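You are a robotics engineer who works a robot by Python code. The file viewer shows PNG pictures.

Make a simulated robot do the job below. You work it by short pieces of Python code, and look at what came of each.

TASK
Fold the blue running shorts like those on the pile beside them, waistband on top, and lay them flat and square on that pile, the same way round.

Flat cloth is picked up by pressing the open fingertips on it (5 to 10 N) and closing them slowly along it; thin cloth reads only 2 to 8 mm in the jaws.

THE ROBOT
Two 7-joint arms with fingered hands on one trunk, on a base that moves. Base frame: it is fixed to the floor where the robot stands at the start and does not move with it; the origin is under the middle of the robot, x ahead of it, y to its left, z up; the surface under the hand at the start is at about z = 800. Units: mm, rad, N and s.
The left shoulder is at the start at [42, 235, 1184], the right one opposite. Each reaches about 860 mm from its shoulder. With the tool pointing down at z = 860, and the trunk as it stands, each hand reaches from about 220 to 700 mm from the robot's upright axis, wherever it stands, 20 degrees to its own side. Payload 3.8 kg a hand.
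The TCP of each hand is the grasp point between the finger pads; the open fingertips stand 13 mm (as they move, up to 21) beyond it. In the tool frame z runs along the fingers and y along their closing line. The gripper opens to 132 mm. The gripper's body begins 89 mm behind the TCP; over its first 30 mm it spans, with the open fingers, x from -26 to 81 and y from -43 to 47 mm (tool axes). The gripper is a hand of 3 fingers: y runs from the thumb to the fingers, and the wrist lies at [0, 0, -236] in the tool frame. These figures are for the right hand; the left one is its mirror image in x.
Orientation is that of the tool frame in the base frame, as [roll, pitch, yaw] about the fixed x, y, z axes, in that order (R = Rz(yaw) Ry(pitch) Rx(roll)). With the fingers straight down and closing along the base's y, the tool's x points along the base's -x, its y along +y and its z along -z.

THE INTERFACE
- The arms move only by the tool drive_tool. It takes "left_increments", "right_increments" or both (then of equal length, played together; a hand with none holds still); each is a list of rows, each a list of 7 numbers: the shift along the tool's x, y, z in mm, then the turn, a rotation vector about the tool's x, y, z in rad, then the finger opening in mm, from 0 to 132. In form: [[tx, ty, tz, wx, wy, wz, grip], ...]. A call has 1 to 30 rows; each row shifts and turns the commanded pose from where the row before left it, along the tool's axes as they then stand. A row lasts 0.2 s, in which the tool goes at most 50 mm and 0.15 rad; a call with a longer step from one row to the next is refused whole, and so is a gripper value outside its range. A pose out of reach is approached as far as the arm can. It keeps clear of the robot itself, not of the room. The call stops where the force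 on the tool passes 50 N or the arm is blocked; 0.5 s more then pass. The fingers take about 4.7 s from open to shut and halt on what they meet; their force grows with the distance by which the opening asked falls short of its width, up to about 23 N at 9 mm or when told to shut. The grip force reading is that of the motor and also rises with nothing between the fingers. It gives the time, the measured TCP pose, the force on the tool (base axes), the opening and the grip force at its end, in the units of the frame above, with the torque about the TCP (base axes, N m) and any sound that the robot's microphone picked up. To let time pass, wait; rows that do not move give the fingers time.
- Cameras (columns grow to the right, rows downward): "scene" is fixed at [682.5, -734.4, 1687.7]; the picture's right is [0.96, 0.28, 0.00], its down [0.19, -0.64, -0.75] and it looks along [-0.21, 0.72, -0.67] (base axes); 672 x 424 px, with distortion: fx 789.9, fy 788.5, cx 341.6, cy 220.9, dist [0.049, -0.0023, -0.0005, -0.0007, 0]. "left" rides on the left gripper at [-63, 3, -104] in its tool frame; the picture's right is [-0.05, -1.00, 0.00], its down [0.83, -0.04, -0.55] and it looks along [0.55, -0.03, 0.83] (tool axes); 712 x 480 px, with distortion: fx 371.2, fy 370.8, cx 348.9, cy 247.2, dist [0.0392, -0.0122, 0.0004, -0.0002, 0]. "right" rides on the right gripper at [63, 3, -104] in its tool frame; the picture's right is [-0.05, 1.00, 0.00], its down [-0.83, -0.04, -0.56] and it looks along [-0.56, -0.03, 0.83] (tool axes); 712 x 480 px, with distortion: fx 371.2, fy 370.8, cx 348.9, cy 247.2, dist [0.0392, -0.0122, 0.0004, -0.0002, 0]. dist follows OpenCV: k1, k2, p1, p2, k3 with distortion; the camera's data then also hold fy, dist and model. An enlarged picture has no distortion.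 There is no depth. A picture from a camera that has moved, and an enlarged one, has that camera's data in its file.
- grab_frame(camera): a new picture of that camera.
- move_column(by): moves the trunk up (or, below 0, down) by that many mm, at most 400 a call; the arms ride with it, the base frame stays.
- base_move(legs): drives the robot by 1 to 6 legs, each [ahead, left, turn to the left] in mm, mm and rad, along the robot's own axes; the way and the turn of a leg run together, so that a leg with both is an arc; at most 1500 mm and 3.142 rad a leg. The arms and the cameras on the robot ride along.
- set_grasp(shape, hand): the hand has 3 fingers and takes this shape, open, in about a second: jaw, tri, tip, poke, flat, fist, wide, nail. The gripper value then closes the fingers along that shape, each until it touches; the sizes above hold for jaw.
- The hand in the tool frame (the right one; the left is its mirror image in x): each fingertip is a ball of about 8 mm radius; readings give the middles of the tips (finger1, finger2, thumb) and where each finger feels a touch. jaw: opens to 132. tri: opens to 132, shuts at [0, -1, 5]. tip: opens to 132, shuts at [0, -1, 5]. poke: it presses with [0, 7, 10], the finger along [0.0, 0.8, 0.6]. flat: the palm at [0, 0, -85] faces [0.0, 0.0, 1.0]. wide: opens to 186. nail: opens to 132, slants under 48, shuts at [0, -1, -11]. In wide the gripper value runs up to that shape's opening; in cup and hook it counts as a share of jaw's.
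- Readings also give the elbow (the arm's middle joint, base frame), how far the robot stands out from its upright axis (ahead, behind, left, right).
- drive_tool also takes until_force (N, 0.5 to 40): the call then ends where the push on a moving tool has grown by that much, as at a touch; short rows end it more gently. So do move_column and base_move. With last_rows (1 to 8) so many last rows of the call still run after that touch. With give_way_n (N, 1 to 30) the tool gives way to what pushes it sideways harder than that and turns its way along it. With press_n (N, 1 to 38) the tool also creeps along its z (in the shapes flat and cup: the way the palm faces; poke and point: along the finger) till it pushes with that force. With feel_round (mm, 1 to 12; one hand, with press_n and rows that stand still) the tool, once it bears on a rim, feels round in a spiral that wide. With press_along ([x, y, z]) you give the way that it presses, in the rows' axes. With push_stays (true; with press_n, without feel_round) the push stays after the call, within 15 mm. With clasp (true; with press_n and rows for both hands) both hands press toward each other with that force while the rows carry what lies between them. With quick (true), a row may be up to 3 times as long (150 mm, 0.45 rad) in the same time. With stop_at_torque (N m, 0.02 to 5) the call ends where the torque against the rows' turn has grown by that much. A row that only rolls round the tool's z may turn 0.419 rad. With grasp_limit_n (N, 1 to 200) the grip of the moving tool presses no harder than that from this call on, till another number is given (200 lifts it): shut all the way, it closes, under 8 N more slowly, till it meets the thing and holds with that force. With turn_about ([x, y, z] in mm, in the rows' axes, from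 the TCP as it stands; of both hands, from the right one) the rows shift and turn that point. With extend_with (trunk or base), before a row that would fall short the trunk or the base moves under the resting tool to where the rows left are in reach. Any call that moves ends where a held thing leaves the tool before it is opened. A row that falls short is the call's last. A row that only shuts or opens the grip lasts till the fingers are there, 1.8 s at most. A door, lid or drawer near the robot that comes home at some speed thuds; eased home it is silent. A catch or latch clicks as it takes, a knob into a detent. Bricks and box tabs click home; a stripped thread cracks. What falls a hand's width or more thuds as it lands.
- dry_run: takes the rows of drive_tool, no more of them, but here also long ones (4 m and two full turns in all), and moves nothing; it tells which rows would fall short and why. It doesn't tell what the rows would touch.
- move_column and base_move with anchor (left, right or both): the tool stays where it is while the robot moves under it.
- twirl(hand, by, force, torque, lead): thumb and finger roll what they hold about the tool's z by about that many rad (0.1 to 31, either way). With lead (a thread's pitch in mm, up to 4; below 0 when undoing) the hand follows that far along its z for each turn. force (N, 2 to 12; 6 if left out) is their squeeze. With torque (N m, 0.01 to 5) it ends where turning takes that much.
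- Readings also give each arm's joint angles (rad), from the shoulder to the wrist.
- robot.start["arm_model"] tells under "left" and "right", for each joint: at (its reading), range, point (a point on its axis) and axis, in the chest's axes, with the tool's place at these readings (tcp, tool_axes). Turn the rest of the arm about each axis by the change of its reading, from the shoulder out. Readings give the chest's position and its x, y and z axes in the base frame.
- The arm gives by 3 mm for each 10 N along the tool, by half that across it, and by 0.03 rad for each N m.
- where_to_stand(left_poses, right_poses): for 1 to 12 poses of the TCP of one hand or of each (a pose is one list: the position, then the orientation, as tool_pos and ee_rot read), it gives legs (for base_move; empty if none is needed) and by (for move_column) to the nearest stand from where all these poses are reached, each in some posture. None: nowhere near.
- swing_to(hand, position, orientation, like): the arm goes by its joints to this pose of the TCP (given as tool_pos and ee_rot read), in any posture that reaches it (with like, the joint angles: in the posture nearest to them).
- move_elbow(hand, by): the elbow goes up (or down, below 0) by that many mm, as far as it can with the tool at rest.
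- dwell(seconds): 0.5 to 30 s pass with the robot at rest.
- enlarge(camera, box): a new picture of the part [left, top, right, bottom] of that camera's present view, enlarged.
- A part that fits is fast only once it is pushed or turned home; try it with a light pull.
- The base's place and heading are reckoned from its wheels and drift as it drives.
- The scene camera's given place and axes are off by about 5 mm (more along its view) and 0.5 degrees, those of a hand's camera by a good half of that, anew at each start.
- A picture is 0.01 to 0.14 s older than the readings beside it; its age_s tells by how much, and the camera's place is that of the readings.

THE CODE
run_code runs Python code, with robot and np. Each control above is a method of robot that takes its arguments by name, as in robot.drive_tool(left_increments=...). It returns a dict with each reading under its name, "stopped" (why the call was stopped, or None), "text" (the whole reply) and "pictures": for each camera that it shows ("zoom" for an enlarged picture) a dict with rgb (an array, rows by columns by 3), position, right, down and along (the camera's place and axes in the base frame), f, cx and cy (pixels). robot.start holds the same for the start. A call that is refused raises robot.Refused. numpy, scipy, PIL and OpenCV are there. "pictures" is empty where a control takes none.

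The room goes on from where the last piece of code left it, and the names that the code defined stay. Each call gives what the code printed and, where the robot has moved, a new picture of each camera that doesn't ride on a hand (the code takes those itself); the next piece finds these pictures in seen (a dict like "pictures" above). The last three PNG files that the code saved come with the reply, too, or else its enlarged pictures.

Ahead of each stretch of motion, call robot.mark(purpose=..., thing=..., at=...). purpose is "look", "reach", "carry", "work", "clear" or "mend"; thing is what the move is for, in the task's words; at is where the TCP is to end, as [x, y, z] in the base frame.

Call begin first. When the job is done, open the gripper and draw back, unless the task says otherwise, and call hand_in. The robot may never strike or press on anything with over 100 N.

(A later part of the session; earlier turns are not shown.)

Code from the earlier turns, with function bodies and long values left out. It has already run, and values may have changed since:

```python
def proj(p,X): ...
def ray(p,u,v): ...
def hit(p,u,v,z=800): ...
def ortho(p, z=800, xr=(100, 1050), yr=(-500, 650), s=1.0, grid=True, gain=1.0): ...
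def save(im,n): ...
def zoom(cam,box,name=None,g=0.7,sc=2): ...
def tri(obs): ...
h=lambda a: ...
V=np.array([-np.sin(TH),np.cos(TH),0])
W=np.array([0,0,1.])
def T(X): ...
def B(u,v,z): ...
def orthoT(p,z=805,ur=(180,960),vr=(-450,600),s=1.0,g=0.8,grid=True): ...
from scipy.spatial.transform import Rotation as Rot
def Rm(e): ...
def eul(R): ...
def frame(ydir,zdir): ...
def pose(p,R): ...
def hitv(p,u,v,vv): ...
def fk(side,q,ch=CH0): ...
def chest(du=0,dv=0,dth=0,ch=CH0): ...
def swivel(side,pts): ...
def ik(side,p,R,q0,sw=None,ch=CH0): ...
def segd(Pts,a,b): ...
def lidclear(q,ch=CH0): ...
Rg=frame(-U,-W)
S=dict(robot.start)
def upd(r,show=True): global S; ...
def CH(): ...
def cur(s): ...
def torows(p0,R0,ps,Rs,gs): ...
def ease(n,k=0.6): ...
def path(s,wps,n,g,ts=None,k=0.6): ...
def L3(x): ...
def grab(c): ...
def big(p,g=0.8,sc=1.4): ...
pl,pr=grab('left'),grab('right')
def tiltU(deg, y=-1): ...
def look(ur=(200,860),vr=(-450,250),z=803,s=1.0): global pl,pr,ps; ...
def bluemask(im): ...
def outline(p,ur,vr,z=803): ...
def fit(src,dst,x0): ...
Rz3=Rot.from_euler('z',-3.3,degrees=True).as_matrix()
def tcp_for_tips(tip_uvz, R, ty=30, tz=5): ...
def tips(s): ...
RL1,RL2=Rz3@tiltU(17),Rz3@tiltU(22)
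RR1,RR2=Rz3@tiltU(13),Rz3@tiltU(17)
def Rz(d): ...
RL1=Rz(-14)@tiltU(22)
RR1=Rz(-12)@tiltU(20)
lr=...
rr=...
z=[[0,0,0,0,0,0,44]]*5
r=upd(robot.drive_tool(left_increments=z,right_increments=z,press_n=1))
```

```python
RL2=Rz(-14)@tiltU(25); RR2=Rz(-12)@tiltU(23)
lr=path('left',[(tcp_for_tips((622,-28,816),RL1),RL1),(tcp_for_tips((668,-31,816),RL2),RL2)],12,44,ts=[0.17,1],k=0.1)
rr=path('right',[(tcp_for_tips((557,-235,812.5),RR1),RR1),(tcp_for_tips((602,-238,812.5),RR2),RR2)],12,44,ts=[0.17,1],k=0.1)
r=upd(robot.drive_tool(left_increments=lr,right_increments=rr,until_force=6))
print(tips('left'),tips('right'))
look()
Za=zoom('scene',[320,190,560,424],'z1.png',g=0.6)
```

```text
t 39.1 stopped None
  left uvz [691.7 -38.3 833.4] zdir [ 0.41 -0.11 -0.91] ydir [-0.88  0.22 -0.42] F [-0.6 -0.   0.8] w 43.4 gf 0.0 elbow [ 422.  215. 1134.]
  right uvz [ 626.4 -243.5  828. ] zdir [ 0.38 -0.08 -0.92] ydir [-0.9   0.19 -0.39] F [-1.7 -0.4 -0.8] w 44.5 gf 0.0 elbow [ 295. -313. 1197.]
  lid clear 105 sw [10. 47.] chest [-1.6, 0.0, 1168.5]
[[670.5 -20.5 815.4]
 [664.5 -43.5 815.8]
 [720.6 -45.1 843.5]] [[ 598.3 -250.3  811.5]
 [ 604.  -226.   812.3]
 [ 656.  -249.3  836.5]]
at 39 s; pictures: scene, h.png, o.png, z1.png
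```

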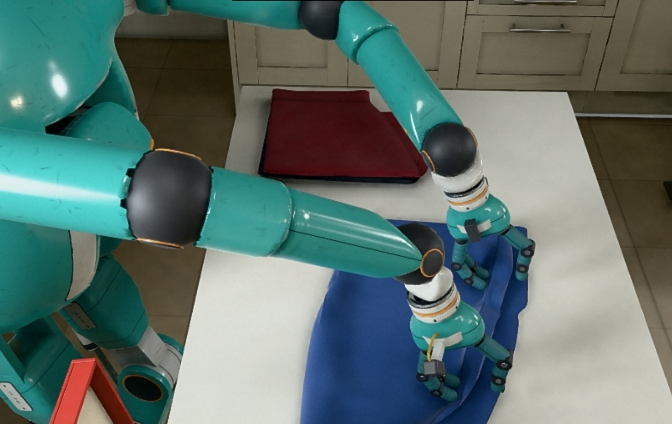

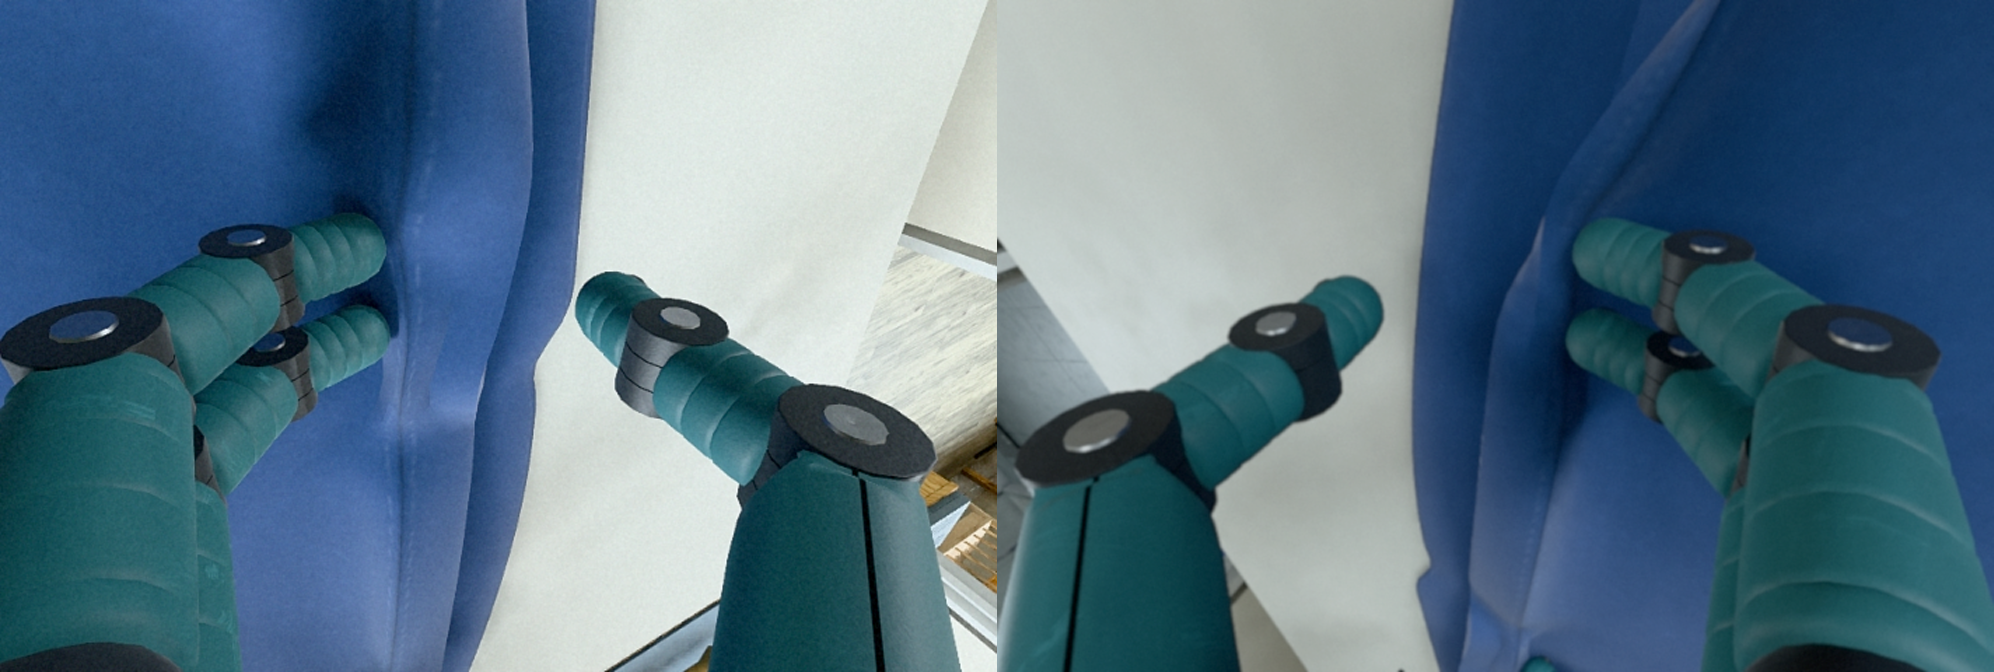

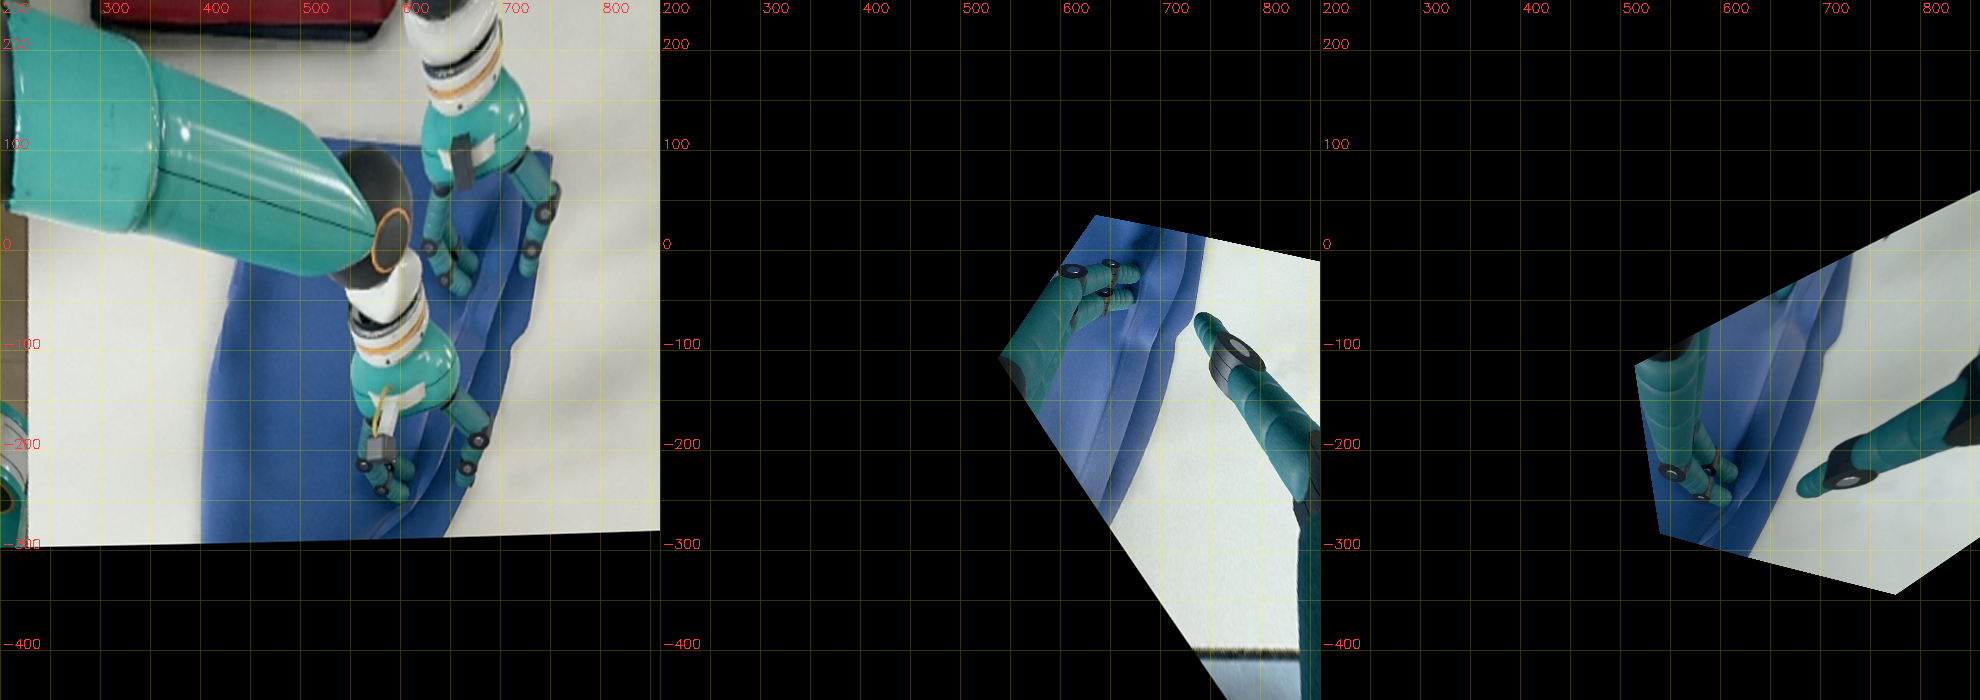

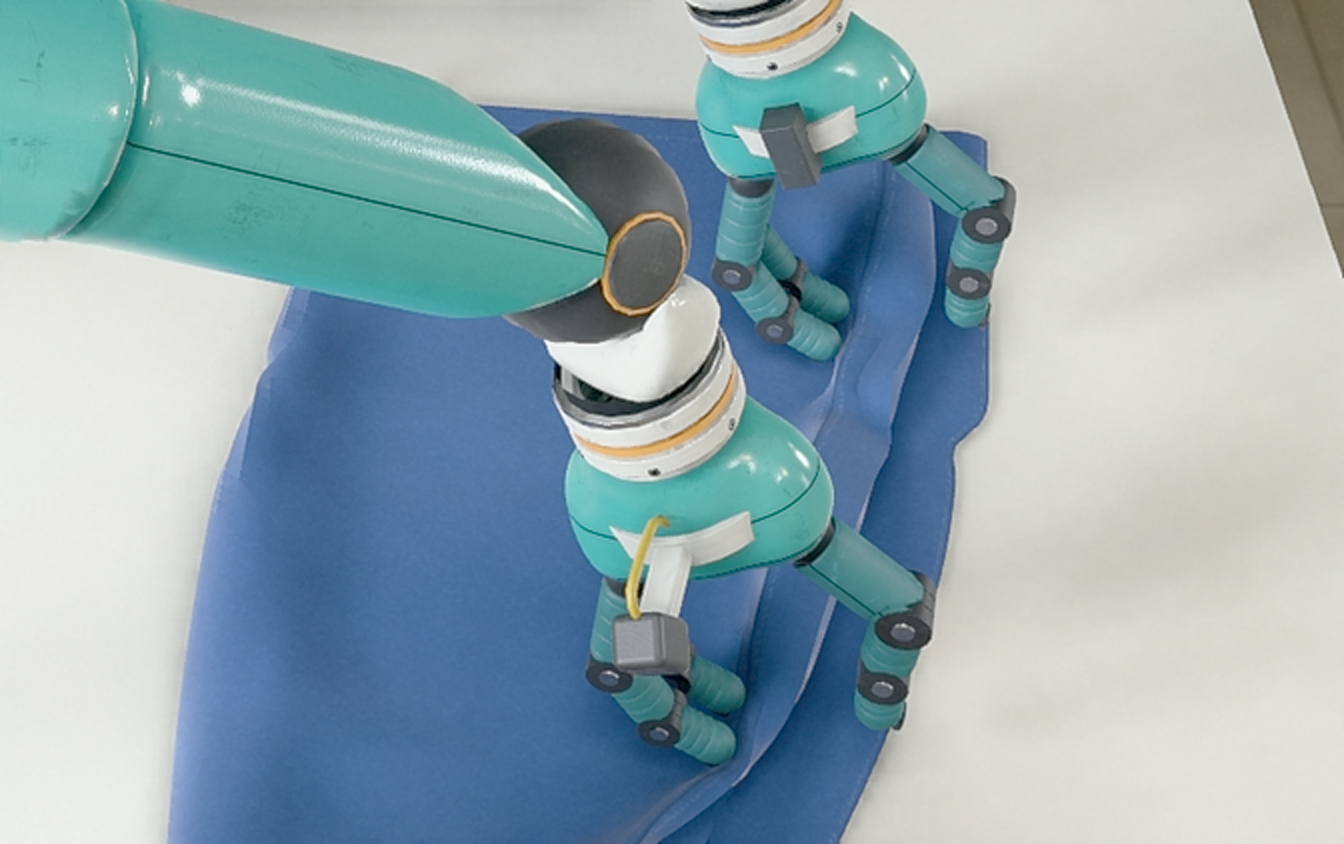

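```python
RL3=Rz(-14)@tiltU(29); RR3=Rz(-12)@tiltU(27)
lr=path('left',[(tcp_for_tips((712,-34,816),RL3),RL3)],10,44,k=0.1)
rr=path('right',[(tcp_for_tips((644,-241,812.5),RR3),RR3)],10,44,k=0.1)
d=robot.dry_run(left_increments=lr,right_increments=rr); print(d['text'])
if 'every row' in d['text']:
    r=upd(robot.drive_tool(left_increments=lr,right_increments=rr,until_force=6))
    print(tips('left'),tips('right'))
    look()
    Za=zoom('scene',[320,190,560,424],'z1.png',g=0.6)
```

```text
every row is in reach
left fingertips at the last pose, as now bent (base frame): [[697.0, 164.0, 816.0], [698.0, 140.0, 816.0], [750.0, 153.0, 846.0]]
right fingertips at the last pose, as now bent (base frame): [[686.0, -78.0, 813.0], [684.0, -54.0, 813.0], [739.0, -63.0, 842.0]]
t 41.8 stopped None
  left uvz [735.6 -39.2 834.8] zdir [ 0.47 -0.11 -0.88] ydir [-0.85  0.21 -0.48] F [-1.2 -0.7  1.3] w 43.2 gf 0.1 elbow [ 419.  188. 1124.]
  right uvz [ 668.6 -245.8  831.9] zdir [ 0.45 -0.09 -0.89] ydir [-0.87  0.19 -0.46] F [-1.7 -0.3 -1.1] w 44.2 gf 0.0 elbow [ 299. -290. 1166.]
  lid clear 104 sw [10. 44.] chest [-1.7, -0.1, 1168.5]
[[715.5 -21.7 815.3]
 [709.5 -44.6 815.5]
 [763.8 -45.8 846.8]] [[ 641.8 -252.9  813.4]
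 [ 647.3 -228.6  814.3]
 [ 697.5 -251.4  842.7]]
at 42 s; pictures: scene, h.png, o.png, z1.png
```

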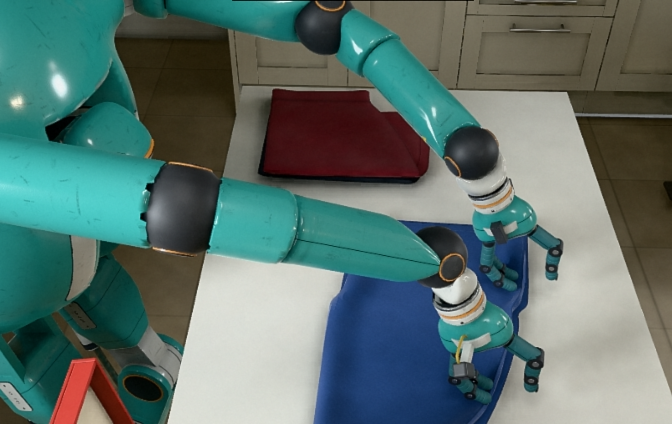

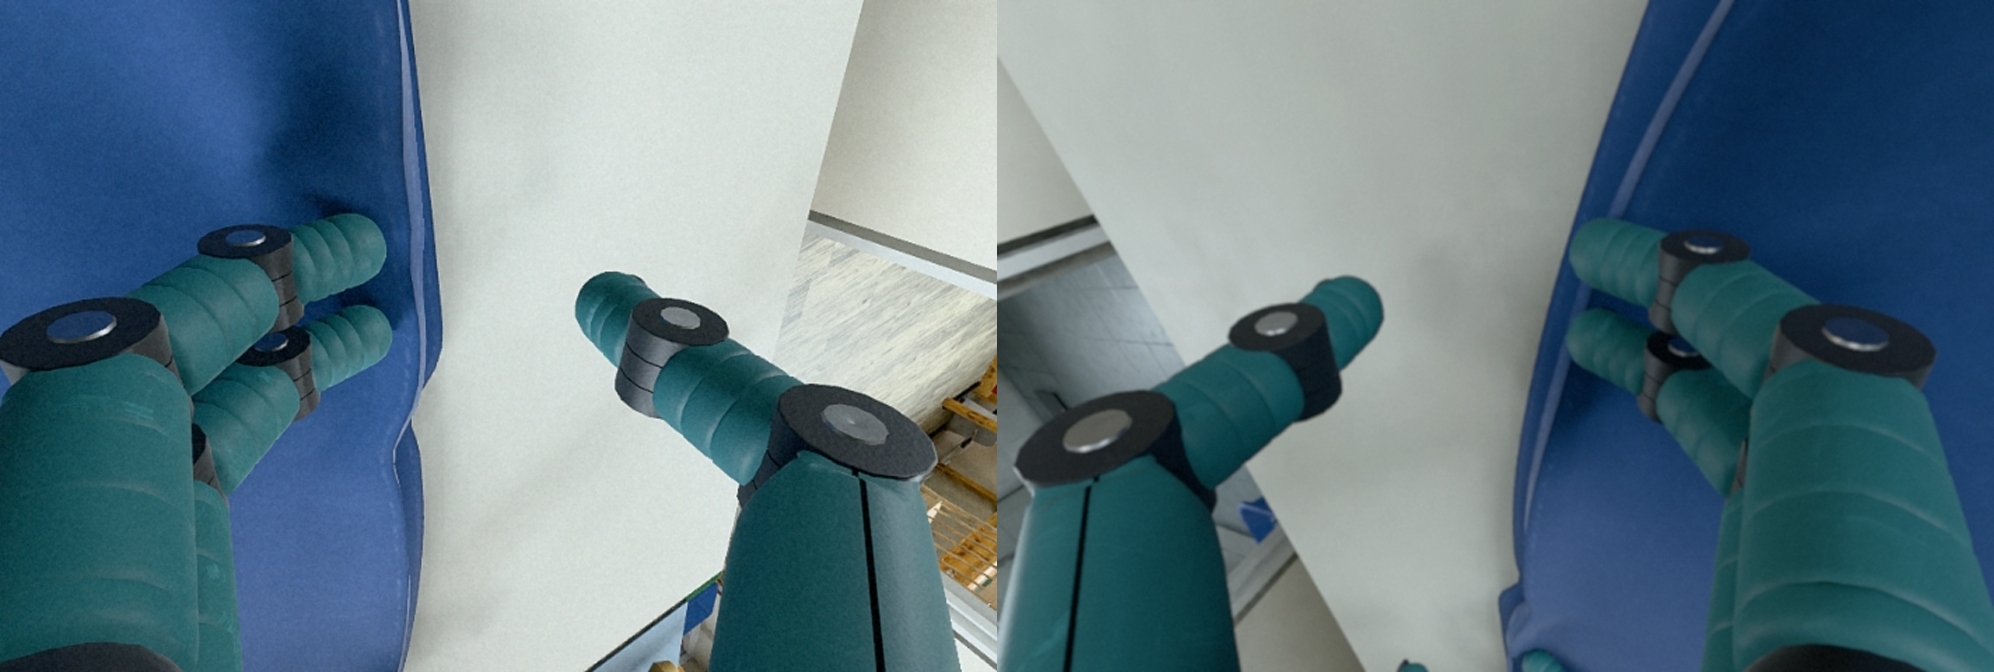

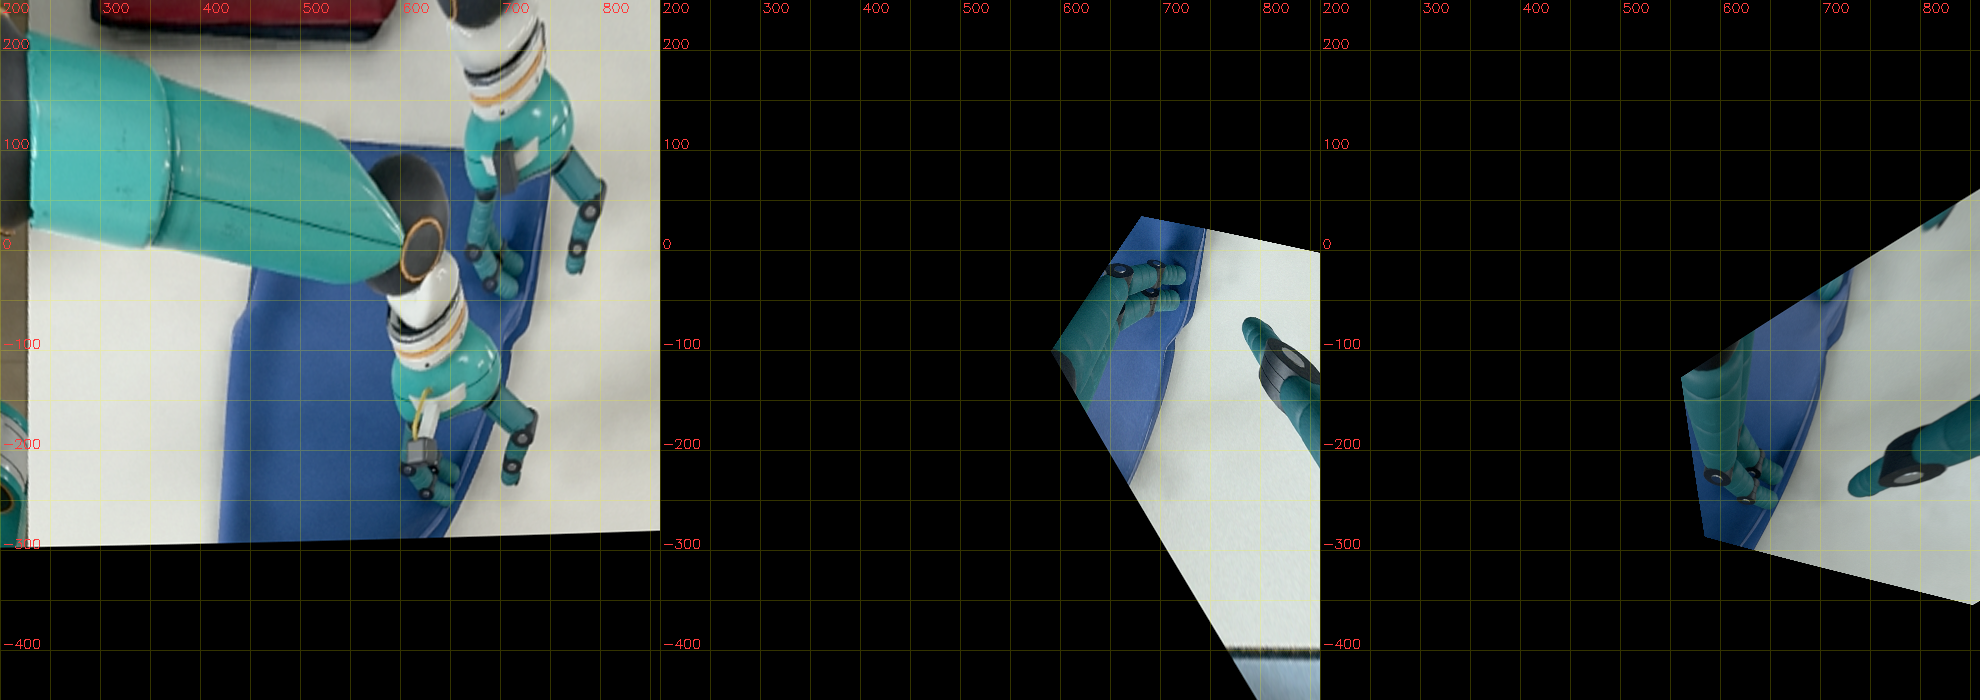

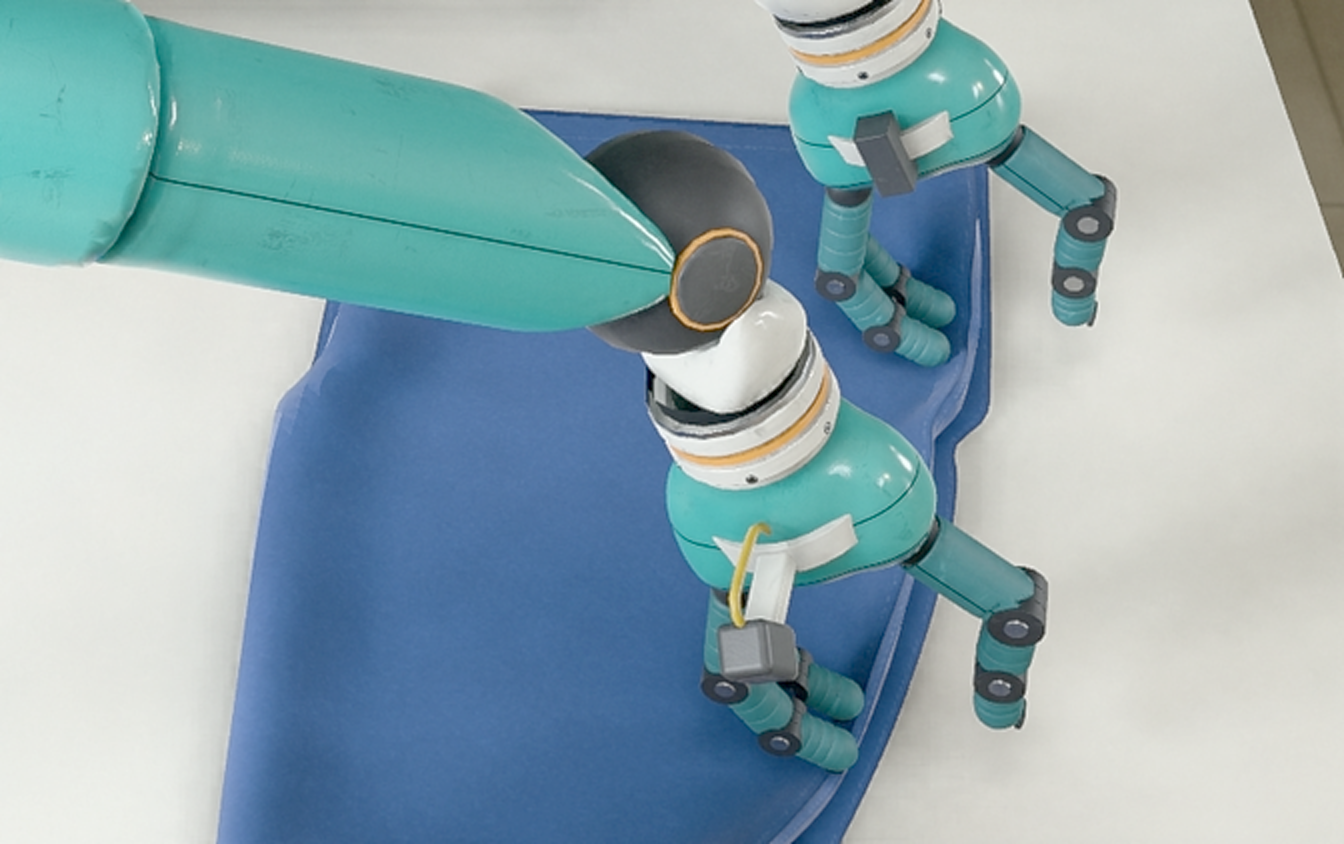

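```python
def tiltV(deg,yaw=0,y=-1):  # closing along v, fingers lean toward +v by deg
    t=np.radians(deg); return Rz(yaw)@frame(y*V,np.sin(t)*V-np.cos(t)*W)
robot.mark(purpose='reach',thing='blue running shorts (waistband)',at=L3((525,-335,820)))
pL=T(cur('left')[0]);pR=T(cur('right')[0])
n=20
lr=path('left',[(pL+[4,0,10],None),((712,0,900),Rz(-10)@tiltU(22)),((500,300,1030),Rg)],n,44,ts=[0.12,0.35,1],k=0.5)
rr=path('right',[(pR+[4,0,10],None),((650,-262,880),Rz(5)@tiltU(19)),((570,-325,935),tiltV(0,-3.3))],n,np.linspace(44,66,n),ts=[0.12,0.33,1],k=0.3)
d=robot.dry_run(left_increments=lr,right_increments=rr); print(d['text'])
if 'every row' in d['text']:
    r=upd(robot.drive_tool(left_increments=lr,right_increments=rr))
    look(z=808)
    Za=zoom('scene',[290,190,560,424],'z1.png',g=0.6)
```

```text
every row is in reach
left fingertips at the last pose, as now bent (base frame): [[372.0, 422.0, 1023.0], [378.0, 399.0, 1023.0], [434.0, 427.0, 1024.0]]
right fingertips at the last pose, as now bent (base frame): [[653.0, -193.0, 930.0], [629.0, -198.0, 930.0], [629.0, -136.0, 931.0]]
t 46.4 stopped None
  left uvz [ 498.1  299.8 1027.9] zdir [ 0. -0. -1.] ydir [-1. -0. -0.] F [-0.2 -0.3  0. ] w 42.9 gf 0.0 elbow [ 262.  486. 1267.]
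  right uvz [ 570.2 -325.6  934.7] zdir [-0.01 -0.   -1.  ] ydir [-0.05 -1.    0.  ] F [0.  0.  0.3] w 65.0 gf 0.0 elbow [ 278. -362. 1215.]
  lid clear 88 sw [11. 25.] chest [-1.0, 0.1, 1168.1]
at 46 s; pictures: scene, h.png, o.png, z1.png
```

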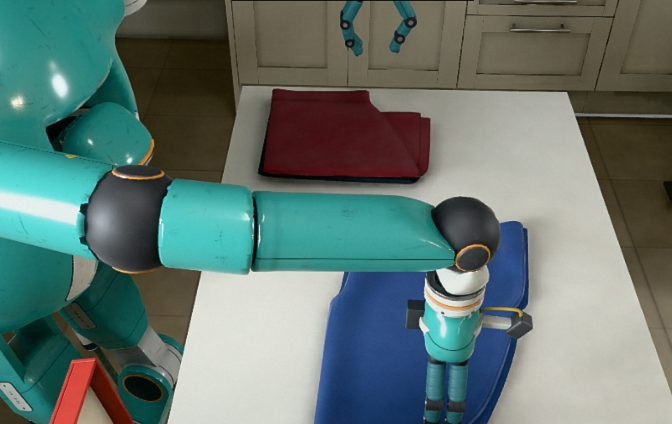

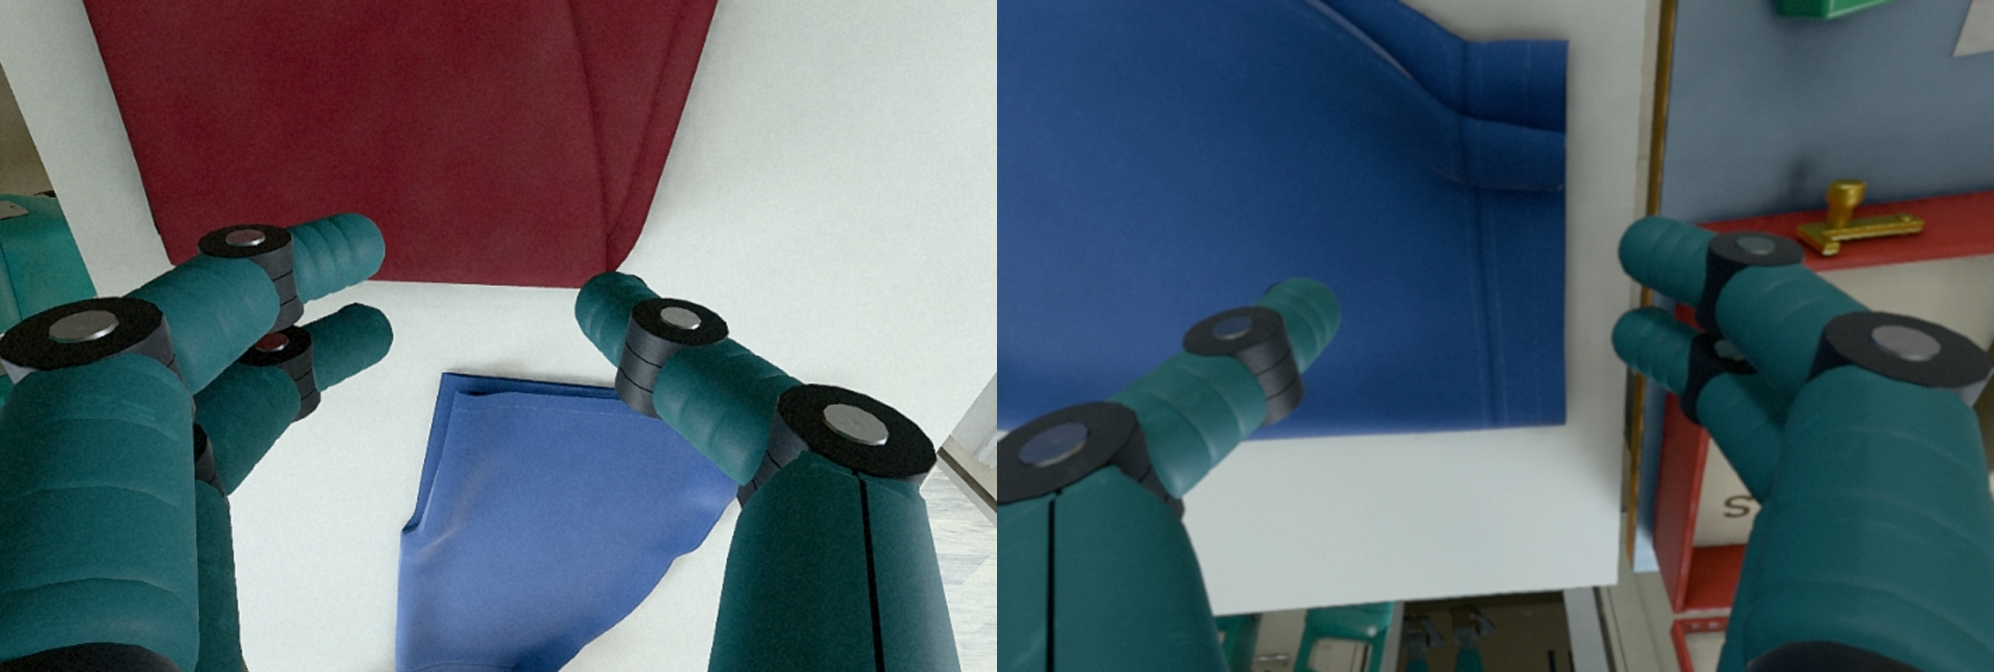

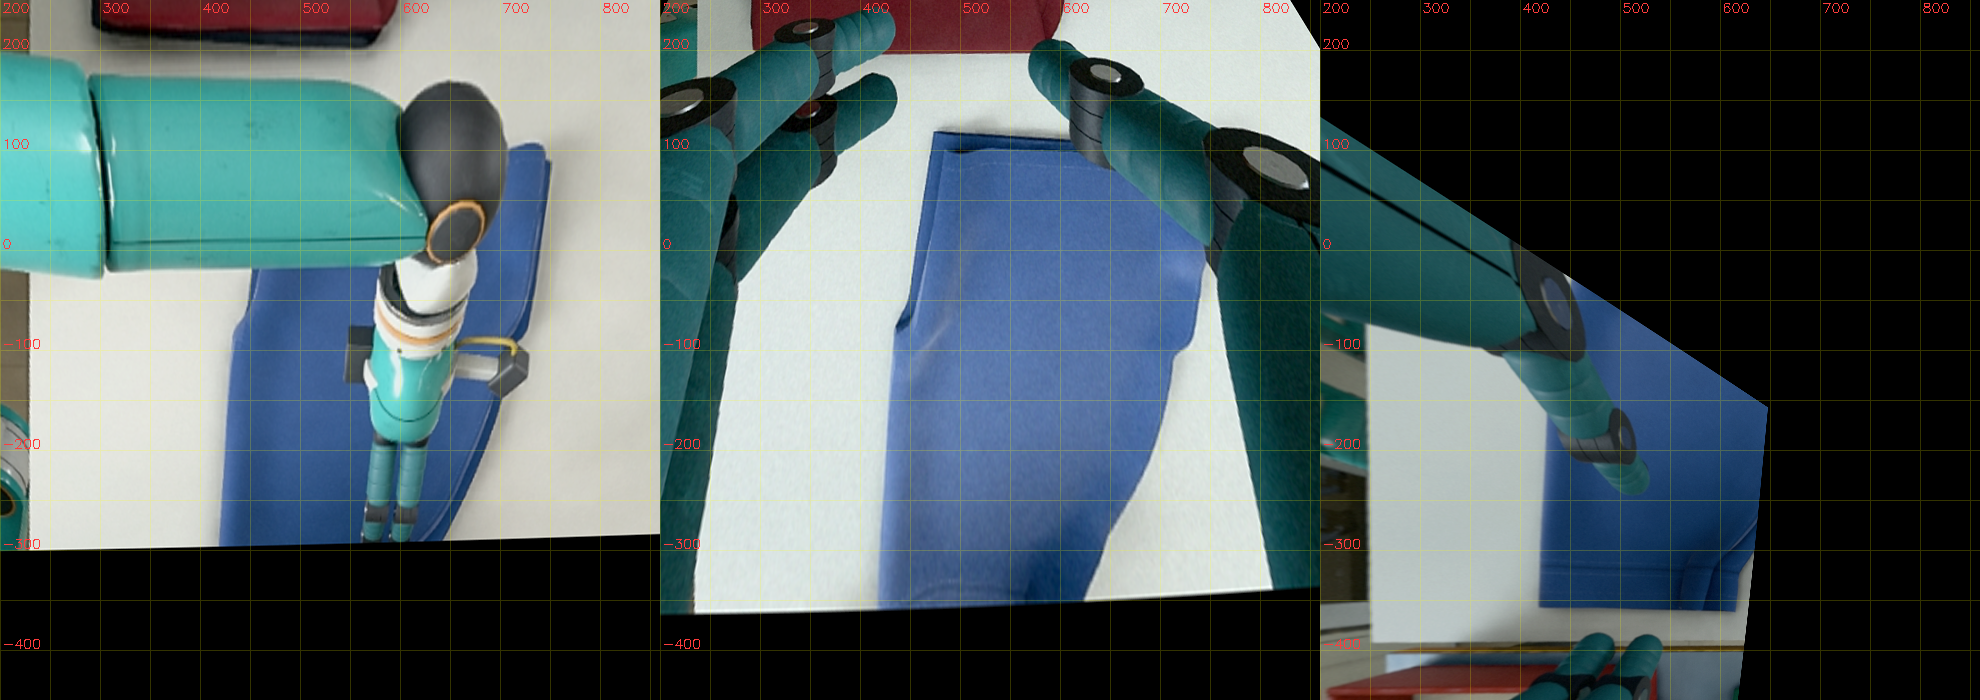

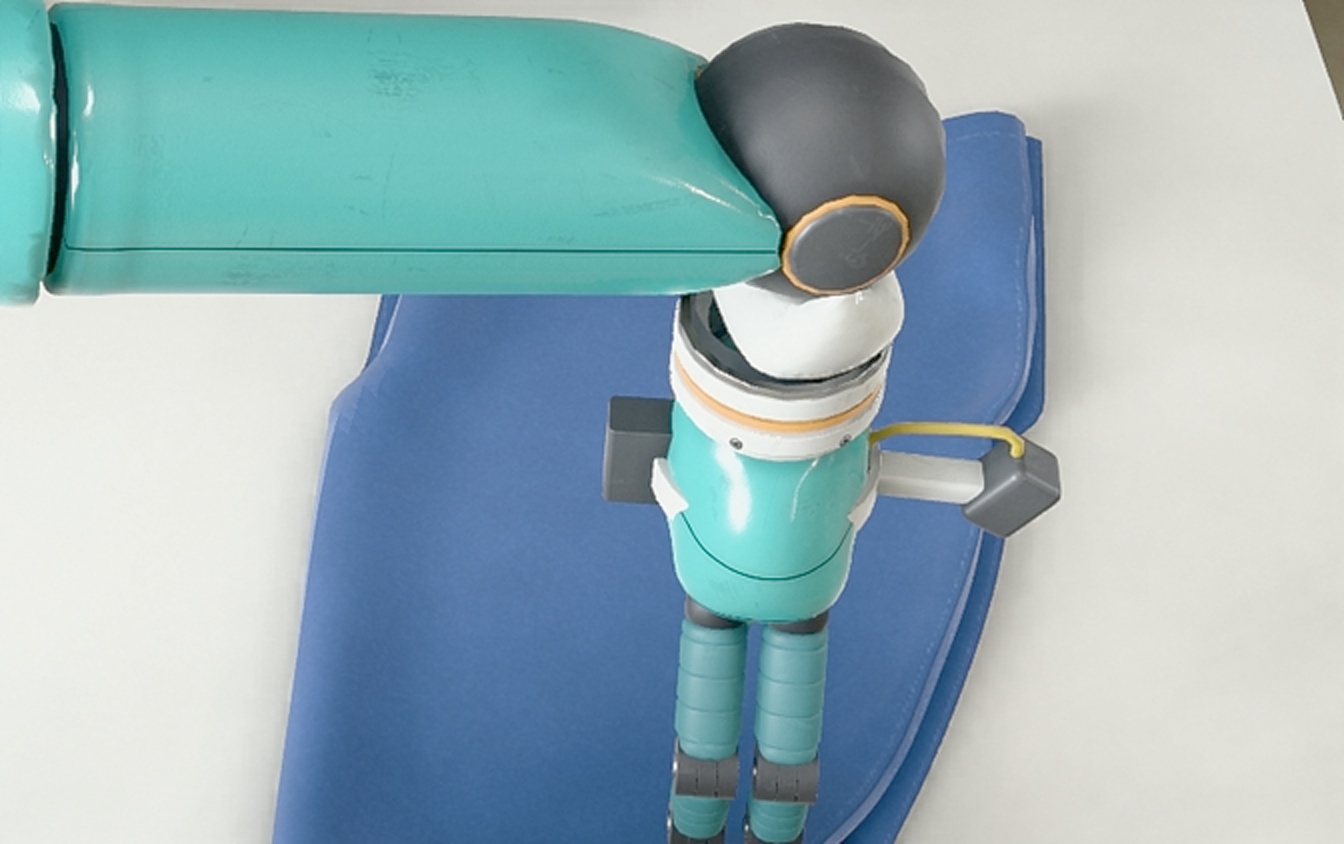

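```python
Zc=zoom('right',[180,0,460,200],'z1.png',g=0.55)
Zd=zoom('left',[260,240,560,480],'z2.png',g=0.8)
save(orthoT(pr,z=808,ur=(390,650),vr=(-420,-220),s=4,g=0.55),'z3.png')
```

```text
at 46 s; pictures: z1.png, z2.png, z3.png
```

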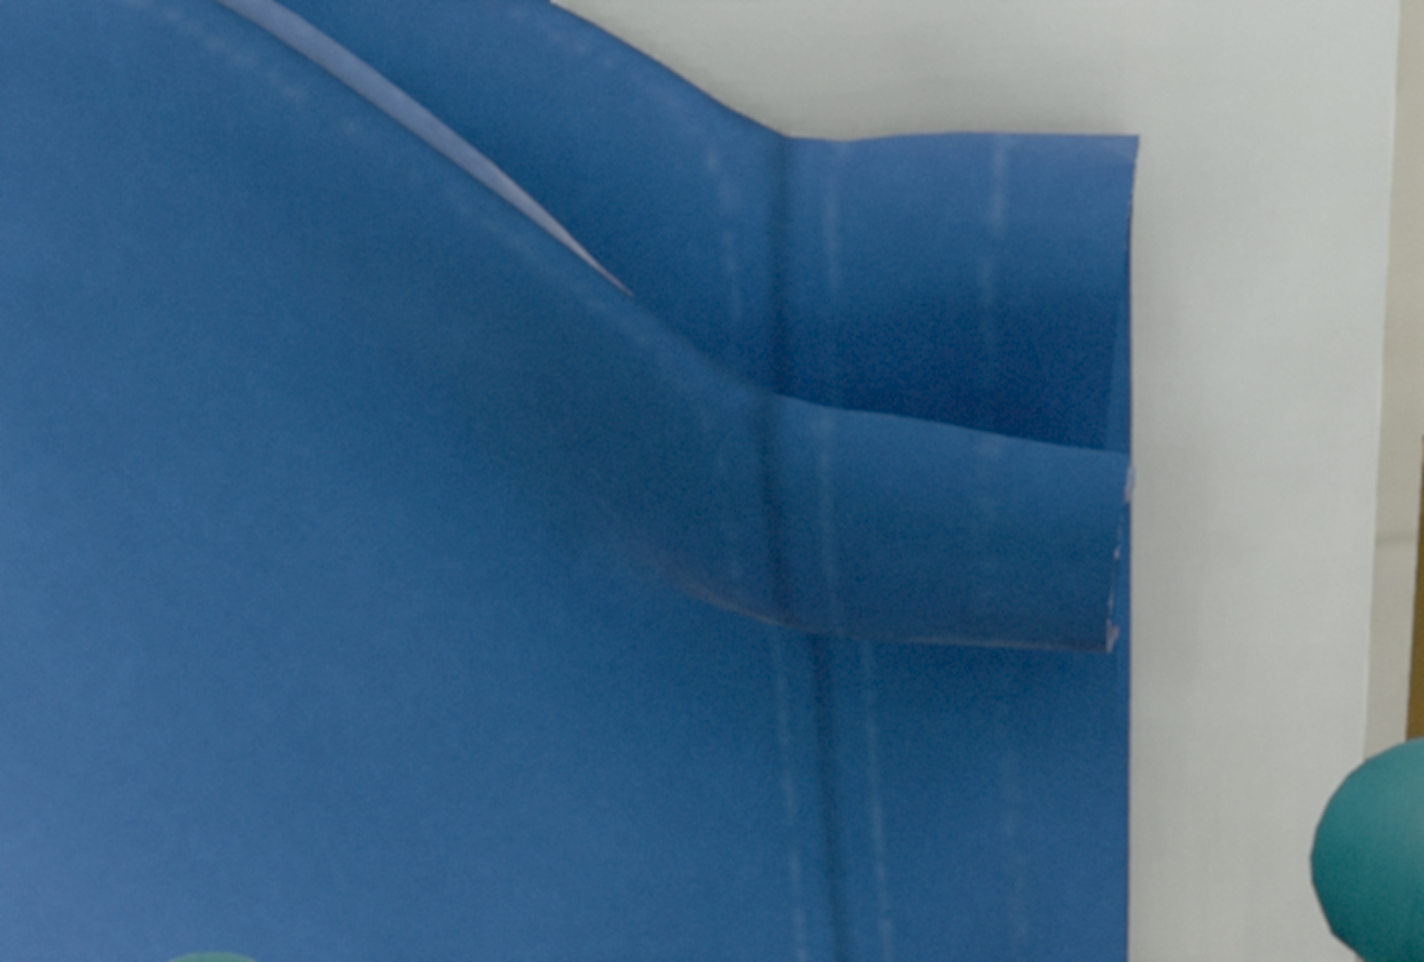

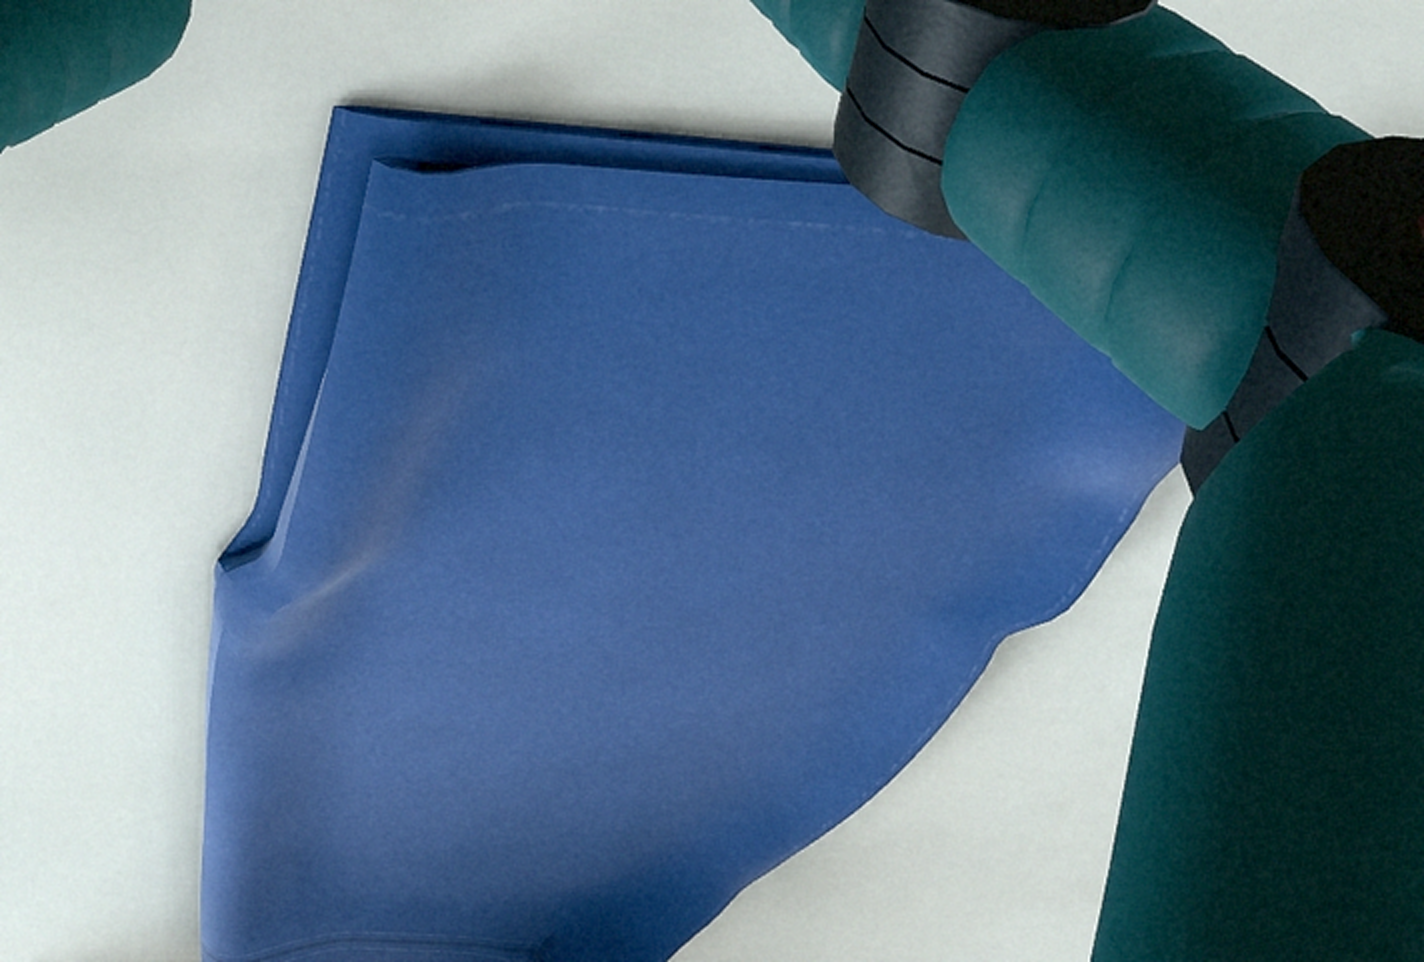

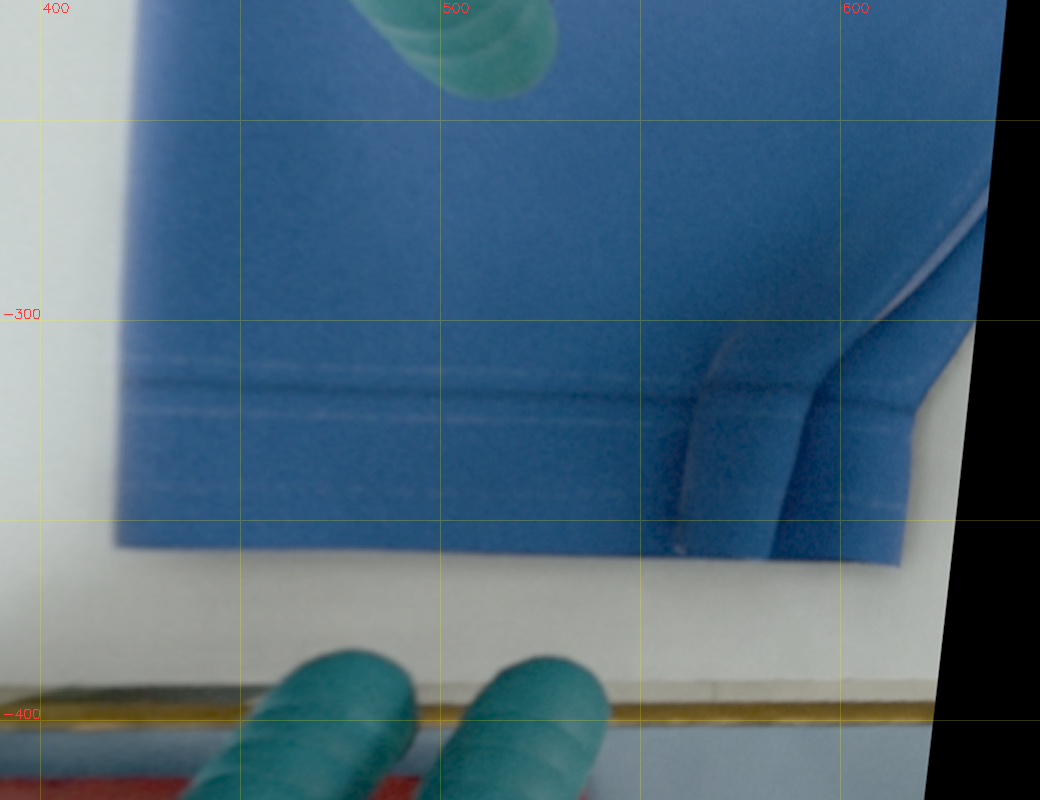

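```python
q0=np.array(S['right_joint angles']);ch=CH()
Rs=Rot.from_rotvec(-np.radians(4)*V).as_matrix()@tiltV(8,-3.3)
print(T(Rs[:,2]))
for sw in (10,20,30,40,50,60):
    out=[]
    for pt,R in [((570,-325,935),tiltV(0,-3.3)),((536,-299,823),Rs),((590,-301,823),Rs),((520,-325,815),tiltV(0,-3.3))]:
        q,e=ik('right',B(*pt),R,q0,np.radians(sw),ch)
        out.append((lidclear(q,ch),round(e),T(fk('right',q,ch)[2][3]).round().tolist()))
    print(sw,out)
```

```text
[ 0.07706946  0.13894233 -0.98729698]
10 [(65, 0, [275.0, -372.0, 1192.0]), (-5, 0, [244.0, -422.0, 1137.0]), (38, 0, [281.0, -346.0, 1125.0]), (-7, 0, [248.0, -416.0, 1134.0])]
20 [(79, 0, [276.0, -368.0, 1208.0]), (19, 0, [251.0, -416.0, 1161.0]), (45, 0, [283.0, -343.0, 1135.0]), (17, 0, [254.0, -411.0, 1157.0])]
30 [(95, 0, [278.0, -361.0, 1223.0]), (42, 0, [257.0, -407.0, 1182.0]), (54, 0, [286.0, -339.0, 1144.0]), (40, 0, [260.0, -401.0, 1179.0])]
40 [(109, 0, [279.0, -352.0, 1236.0]), (64, 0, [264.0, -394.0, 1202.0]), (63, 0, [289.0, -333.0, 1153.0]), (62, 0, [267.0, -388.0, 1198.0])]
50 [(123, 0, [281.0, -340.0, 1247.0]), (84, 0, [271.0, -377.0, 1219.0]), (73, 0, [291.0, -326.0, 1160.0]), (82, 0, [274.0, -372.0, 1214.0])]
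60 [(135, 0, [283.0, -327.0, 1257.0]), (103, 0, [277.0, -358.0, 1232.0]), (83, 0, [294.0, -318.0, 1166.0]), (102, 0, [280.0, -354.0, 1227.0])]
at 46 s; pictures: none, as the robot has not moved
```

```python
robot.mark(purpose='mend',thing='blue running shorts (tucked waistband corner)',at=L3((590,-301,824)))
r=upd(robot.move_elbow(hand='right',by=28))
a=tcp_for_tips((532,-340,813.5),Rs,ty=41); b=tcp_for_tips((590,-343,813.5),Rs,ty=41)
print(a,b)
rr=path('right',[(a+[2,-4,30],Rs),(a+[0,0,4],Rs)],6,66,ts=[0.65,1],k=0.5)
r=upd(robot.drive_tool(right_increments=rr)); print(tips('right'))
rr=path('right',[(a+[5,0,0],Rs),(b,Rs)],12,66,ts=[0.15,1],k=0.1)
print(robot.dry_run(right_increments=rr)['text'])
r=upd(robot.drive_tool(right_increments=rr,until_force=6)); print(tips('right'))
look(z=808)
```

```text
t 47.4 stopped None
  left uvz [ 498.3  299.8 1028.5] zdir [ 0.01 -0.   -1.  ] ydir [-1.   -0.   -0.01] F [ 0.1 -0.4  0.1] w 42.9 gf 0.0 elbow [ 262.  486. 1267.]
  right uvz [ 570.3 -325.5  935.5] zdir [-0. -0. -1.] ydir [-0.06 -1.    0.  ] F [ 0.2 -0.4  0.2] w 65.0 gf 0.2 elbow [ 280. -344. 1241.]
  lid clear 116 sw [10. 45.] chest [-1.1, 0.3, 1168.0]
[ 533.54807883 -300.1610447   824.29171408] [ 591.54807883 -303.1610447   824.29171408]
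t 49.0 stopped None
  left uvz [ 498.1  299.6 1028.2] zdir [ 0.01 -0.   -1.  ] ydir [-1.   -0.   -0.01] F [-0.4 -0.2  0. ] w 42.9 gf 0.0 elbow [ 262.  486. 1267.]
  right uvz [ 533.4 -300.   827.6] zdir [ 0.08  0.14 -0.99] ydir [-0.05 -0.99 -0.14] F [-0.3  0.4 -0.4] w 65.0 gf 0.0 elbow [ 266. -388. 1216.]
  lid clear 78 sw [10. 45.] chest [-1.1, 0.1, 1168.0]
[[ 543.7 -339.5  818.2]
 [ 520.  -339.   816. ]
 [ 535.4 -257.6  829.8]]
every row is in reach
right fingertips at the last pose, as now bent (base frame): [[671.0, -175.0, 815.0], [647.0, -181.0, 813.0], [641.0, -98.0, 827.0]]
t 52.0 stopped None
  left uvz [ 498.1  299.7 1028. ] zdir [ 0.01 -0.   -1.  ] ydir [-1.   -0.   -0.01] F [-0.3 -0.1  0. ] w 42.9 gf 0.1 elbow [ 262.  486. 1267.]
  right uvz [ 591.5 -303.   824.6] zdir [ 0.07  0.14 -0.99] ydir [-0.04 -0.99 -0.14] F [-0.9  0.4 -0.2] w 65.0 gf 0.0 elbow [ 290. -329. 1150.]
  lid clear 65 sw [10. 41.] chest [-1.1, 0.2, 1167.9]
[[ 602.9 -343.5  814.4]
 [ 578.4 -342.1  813. ]
 [ 593.1 -260.6  826.8]]
at 52 s; pictures: scene, h.png, o.png
```

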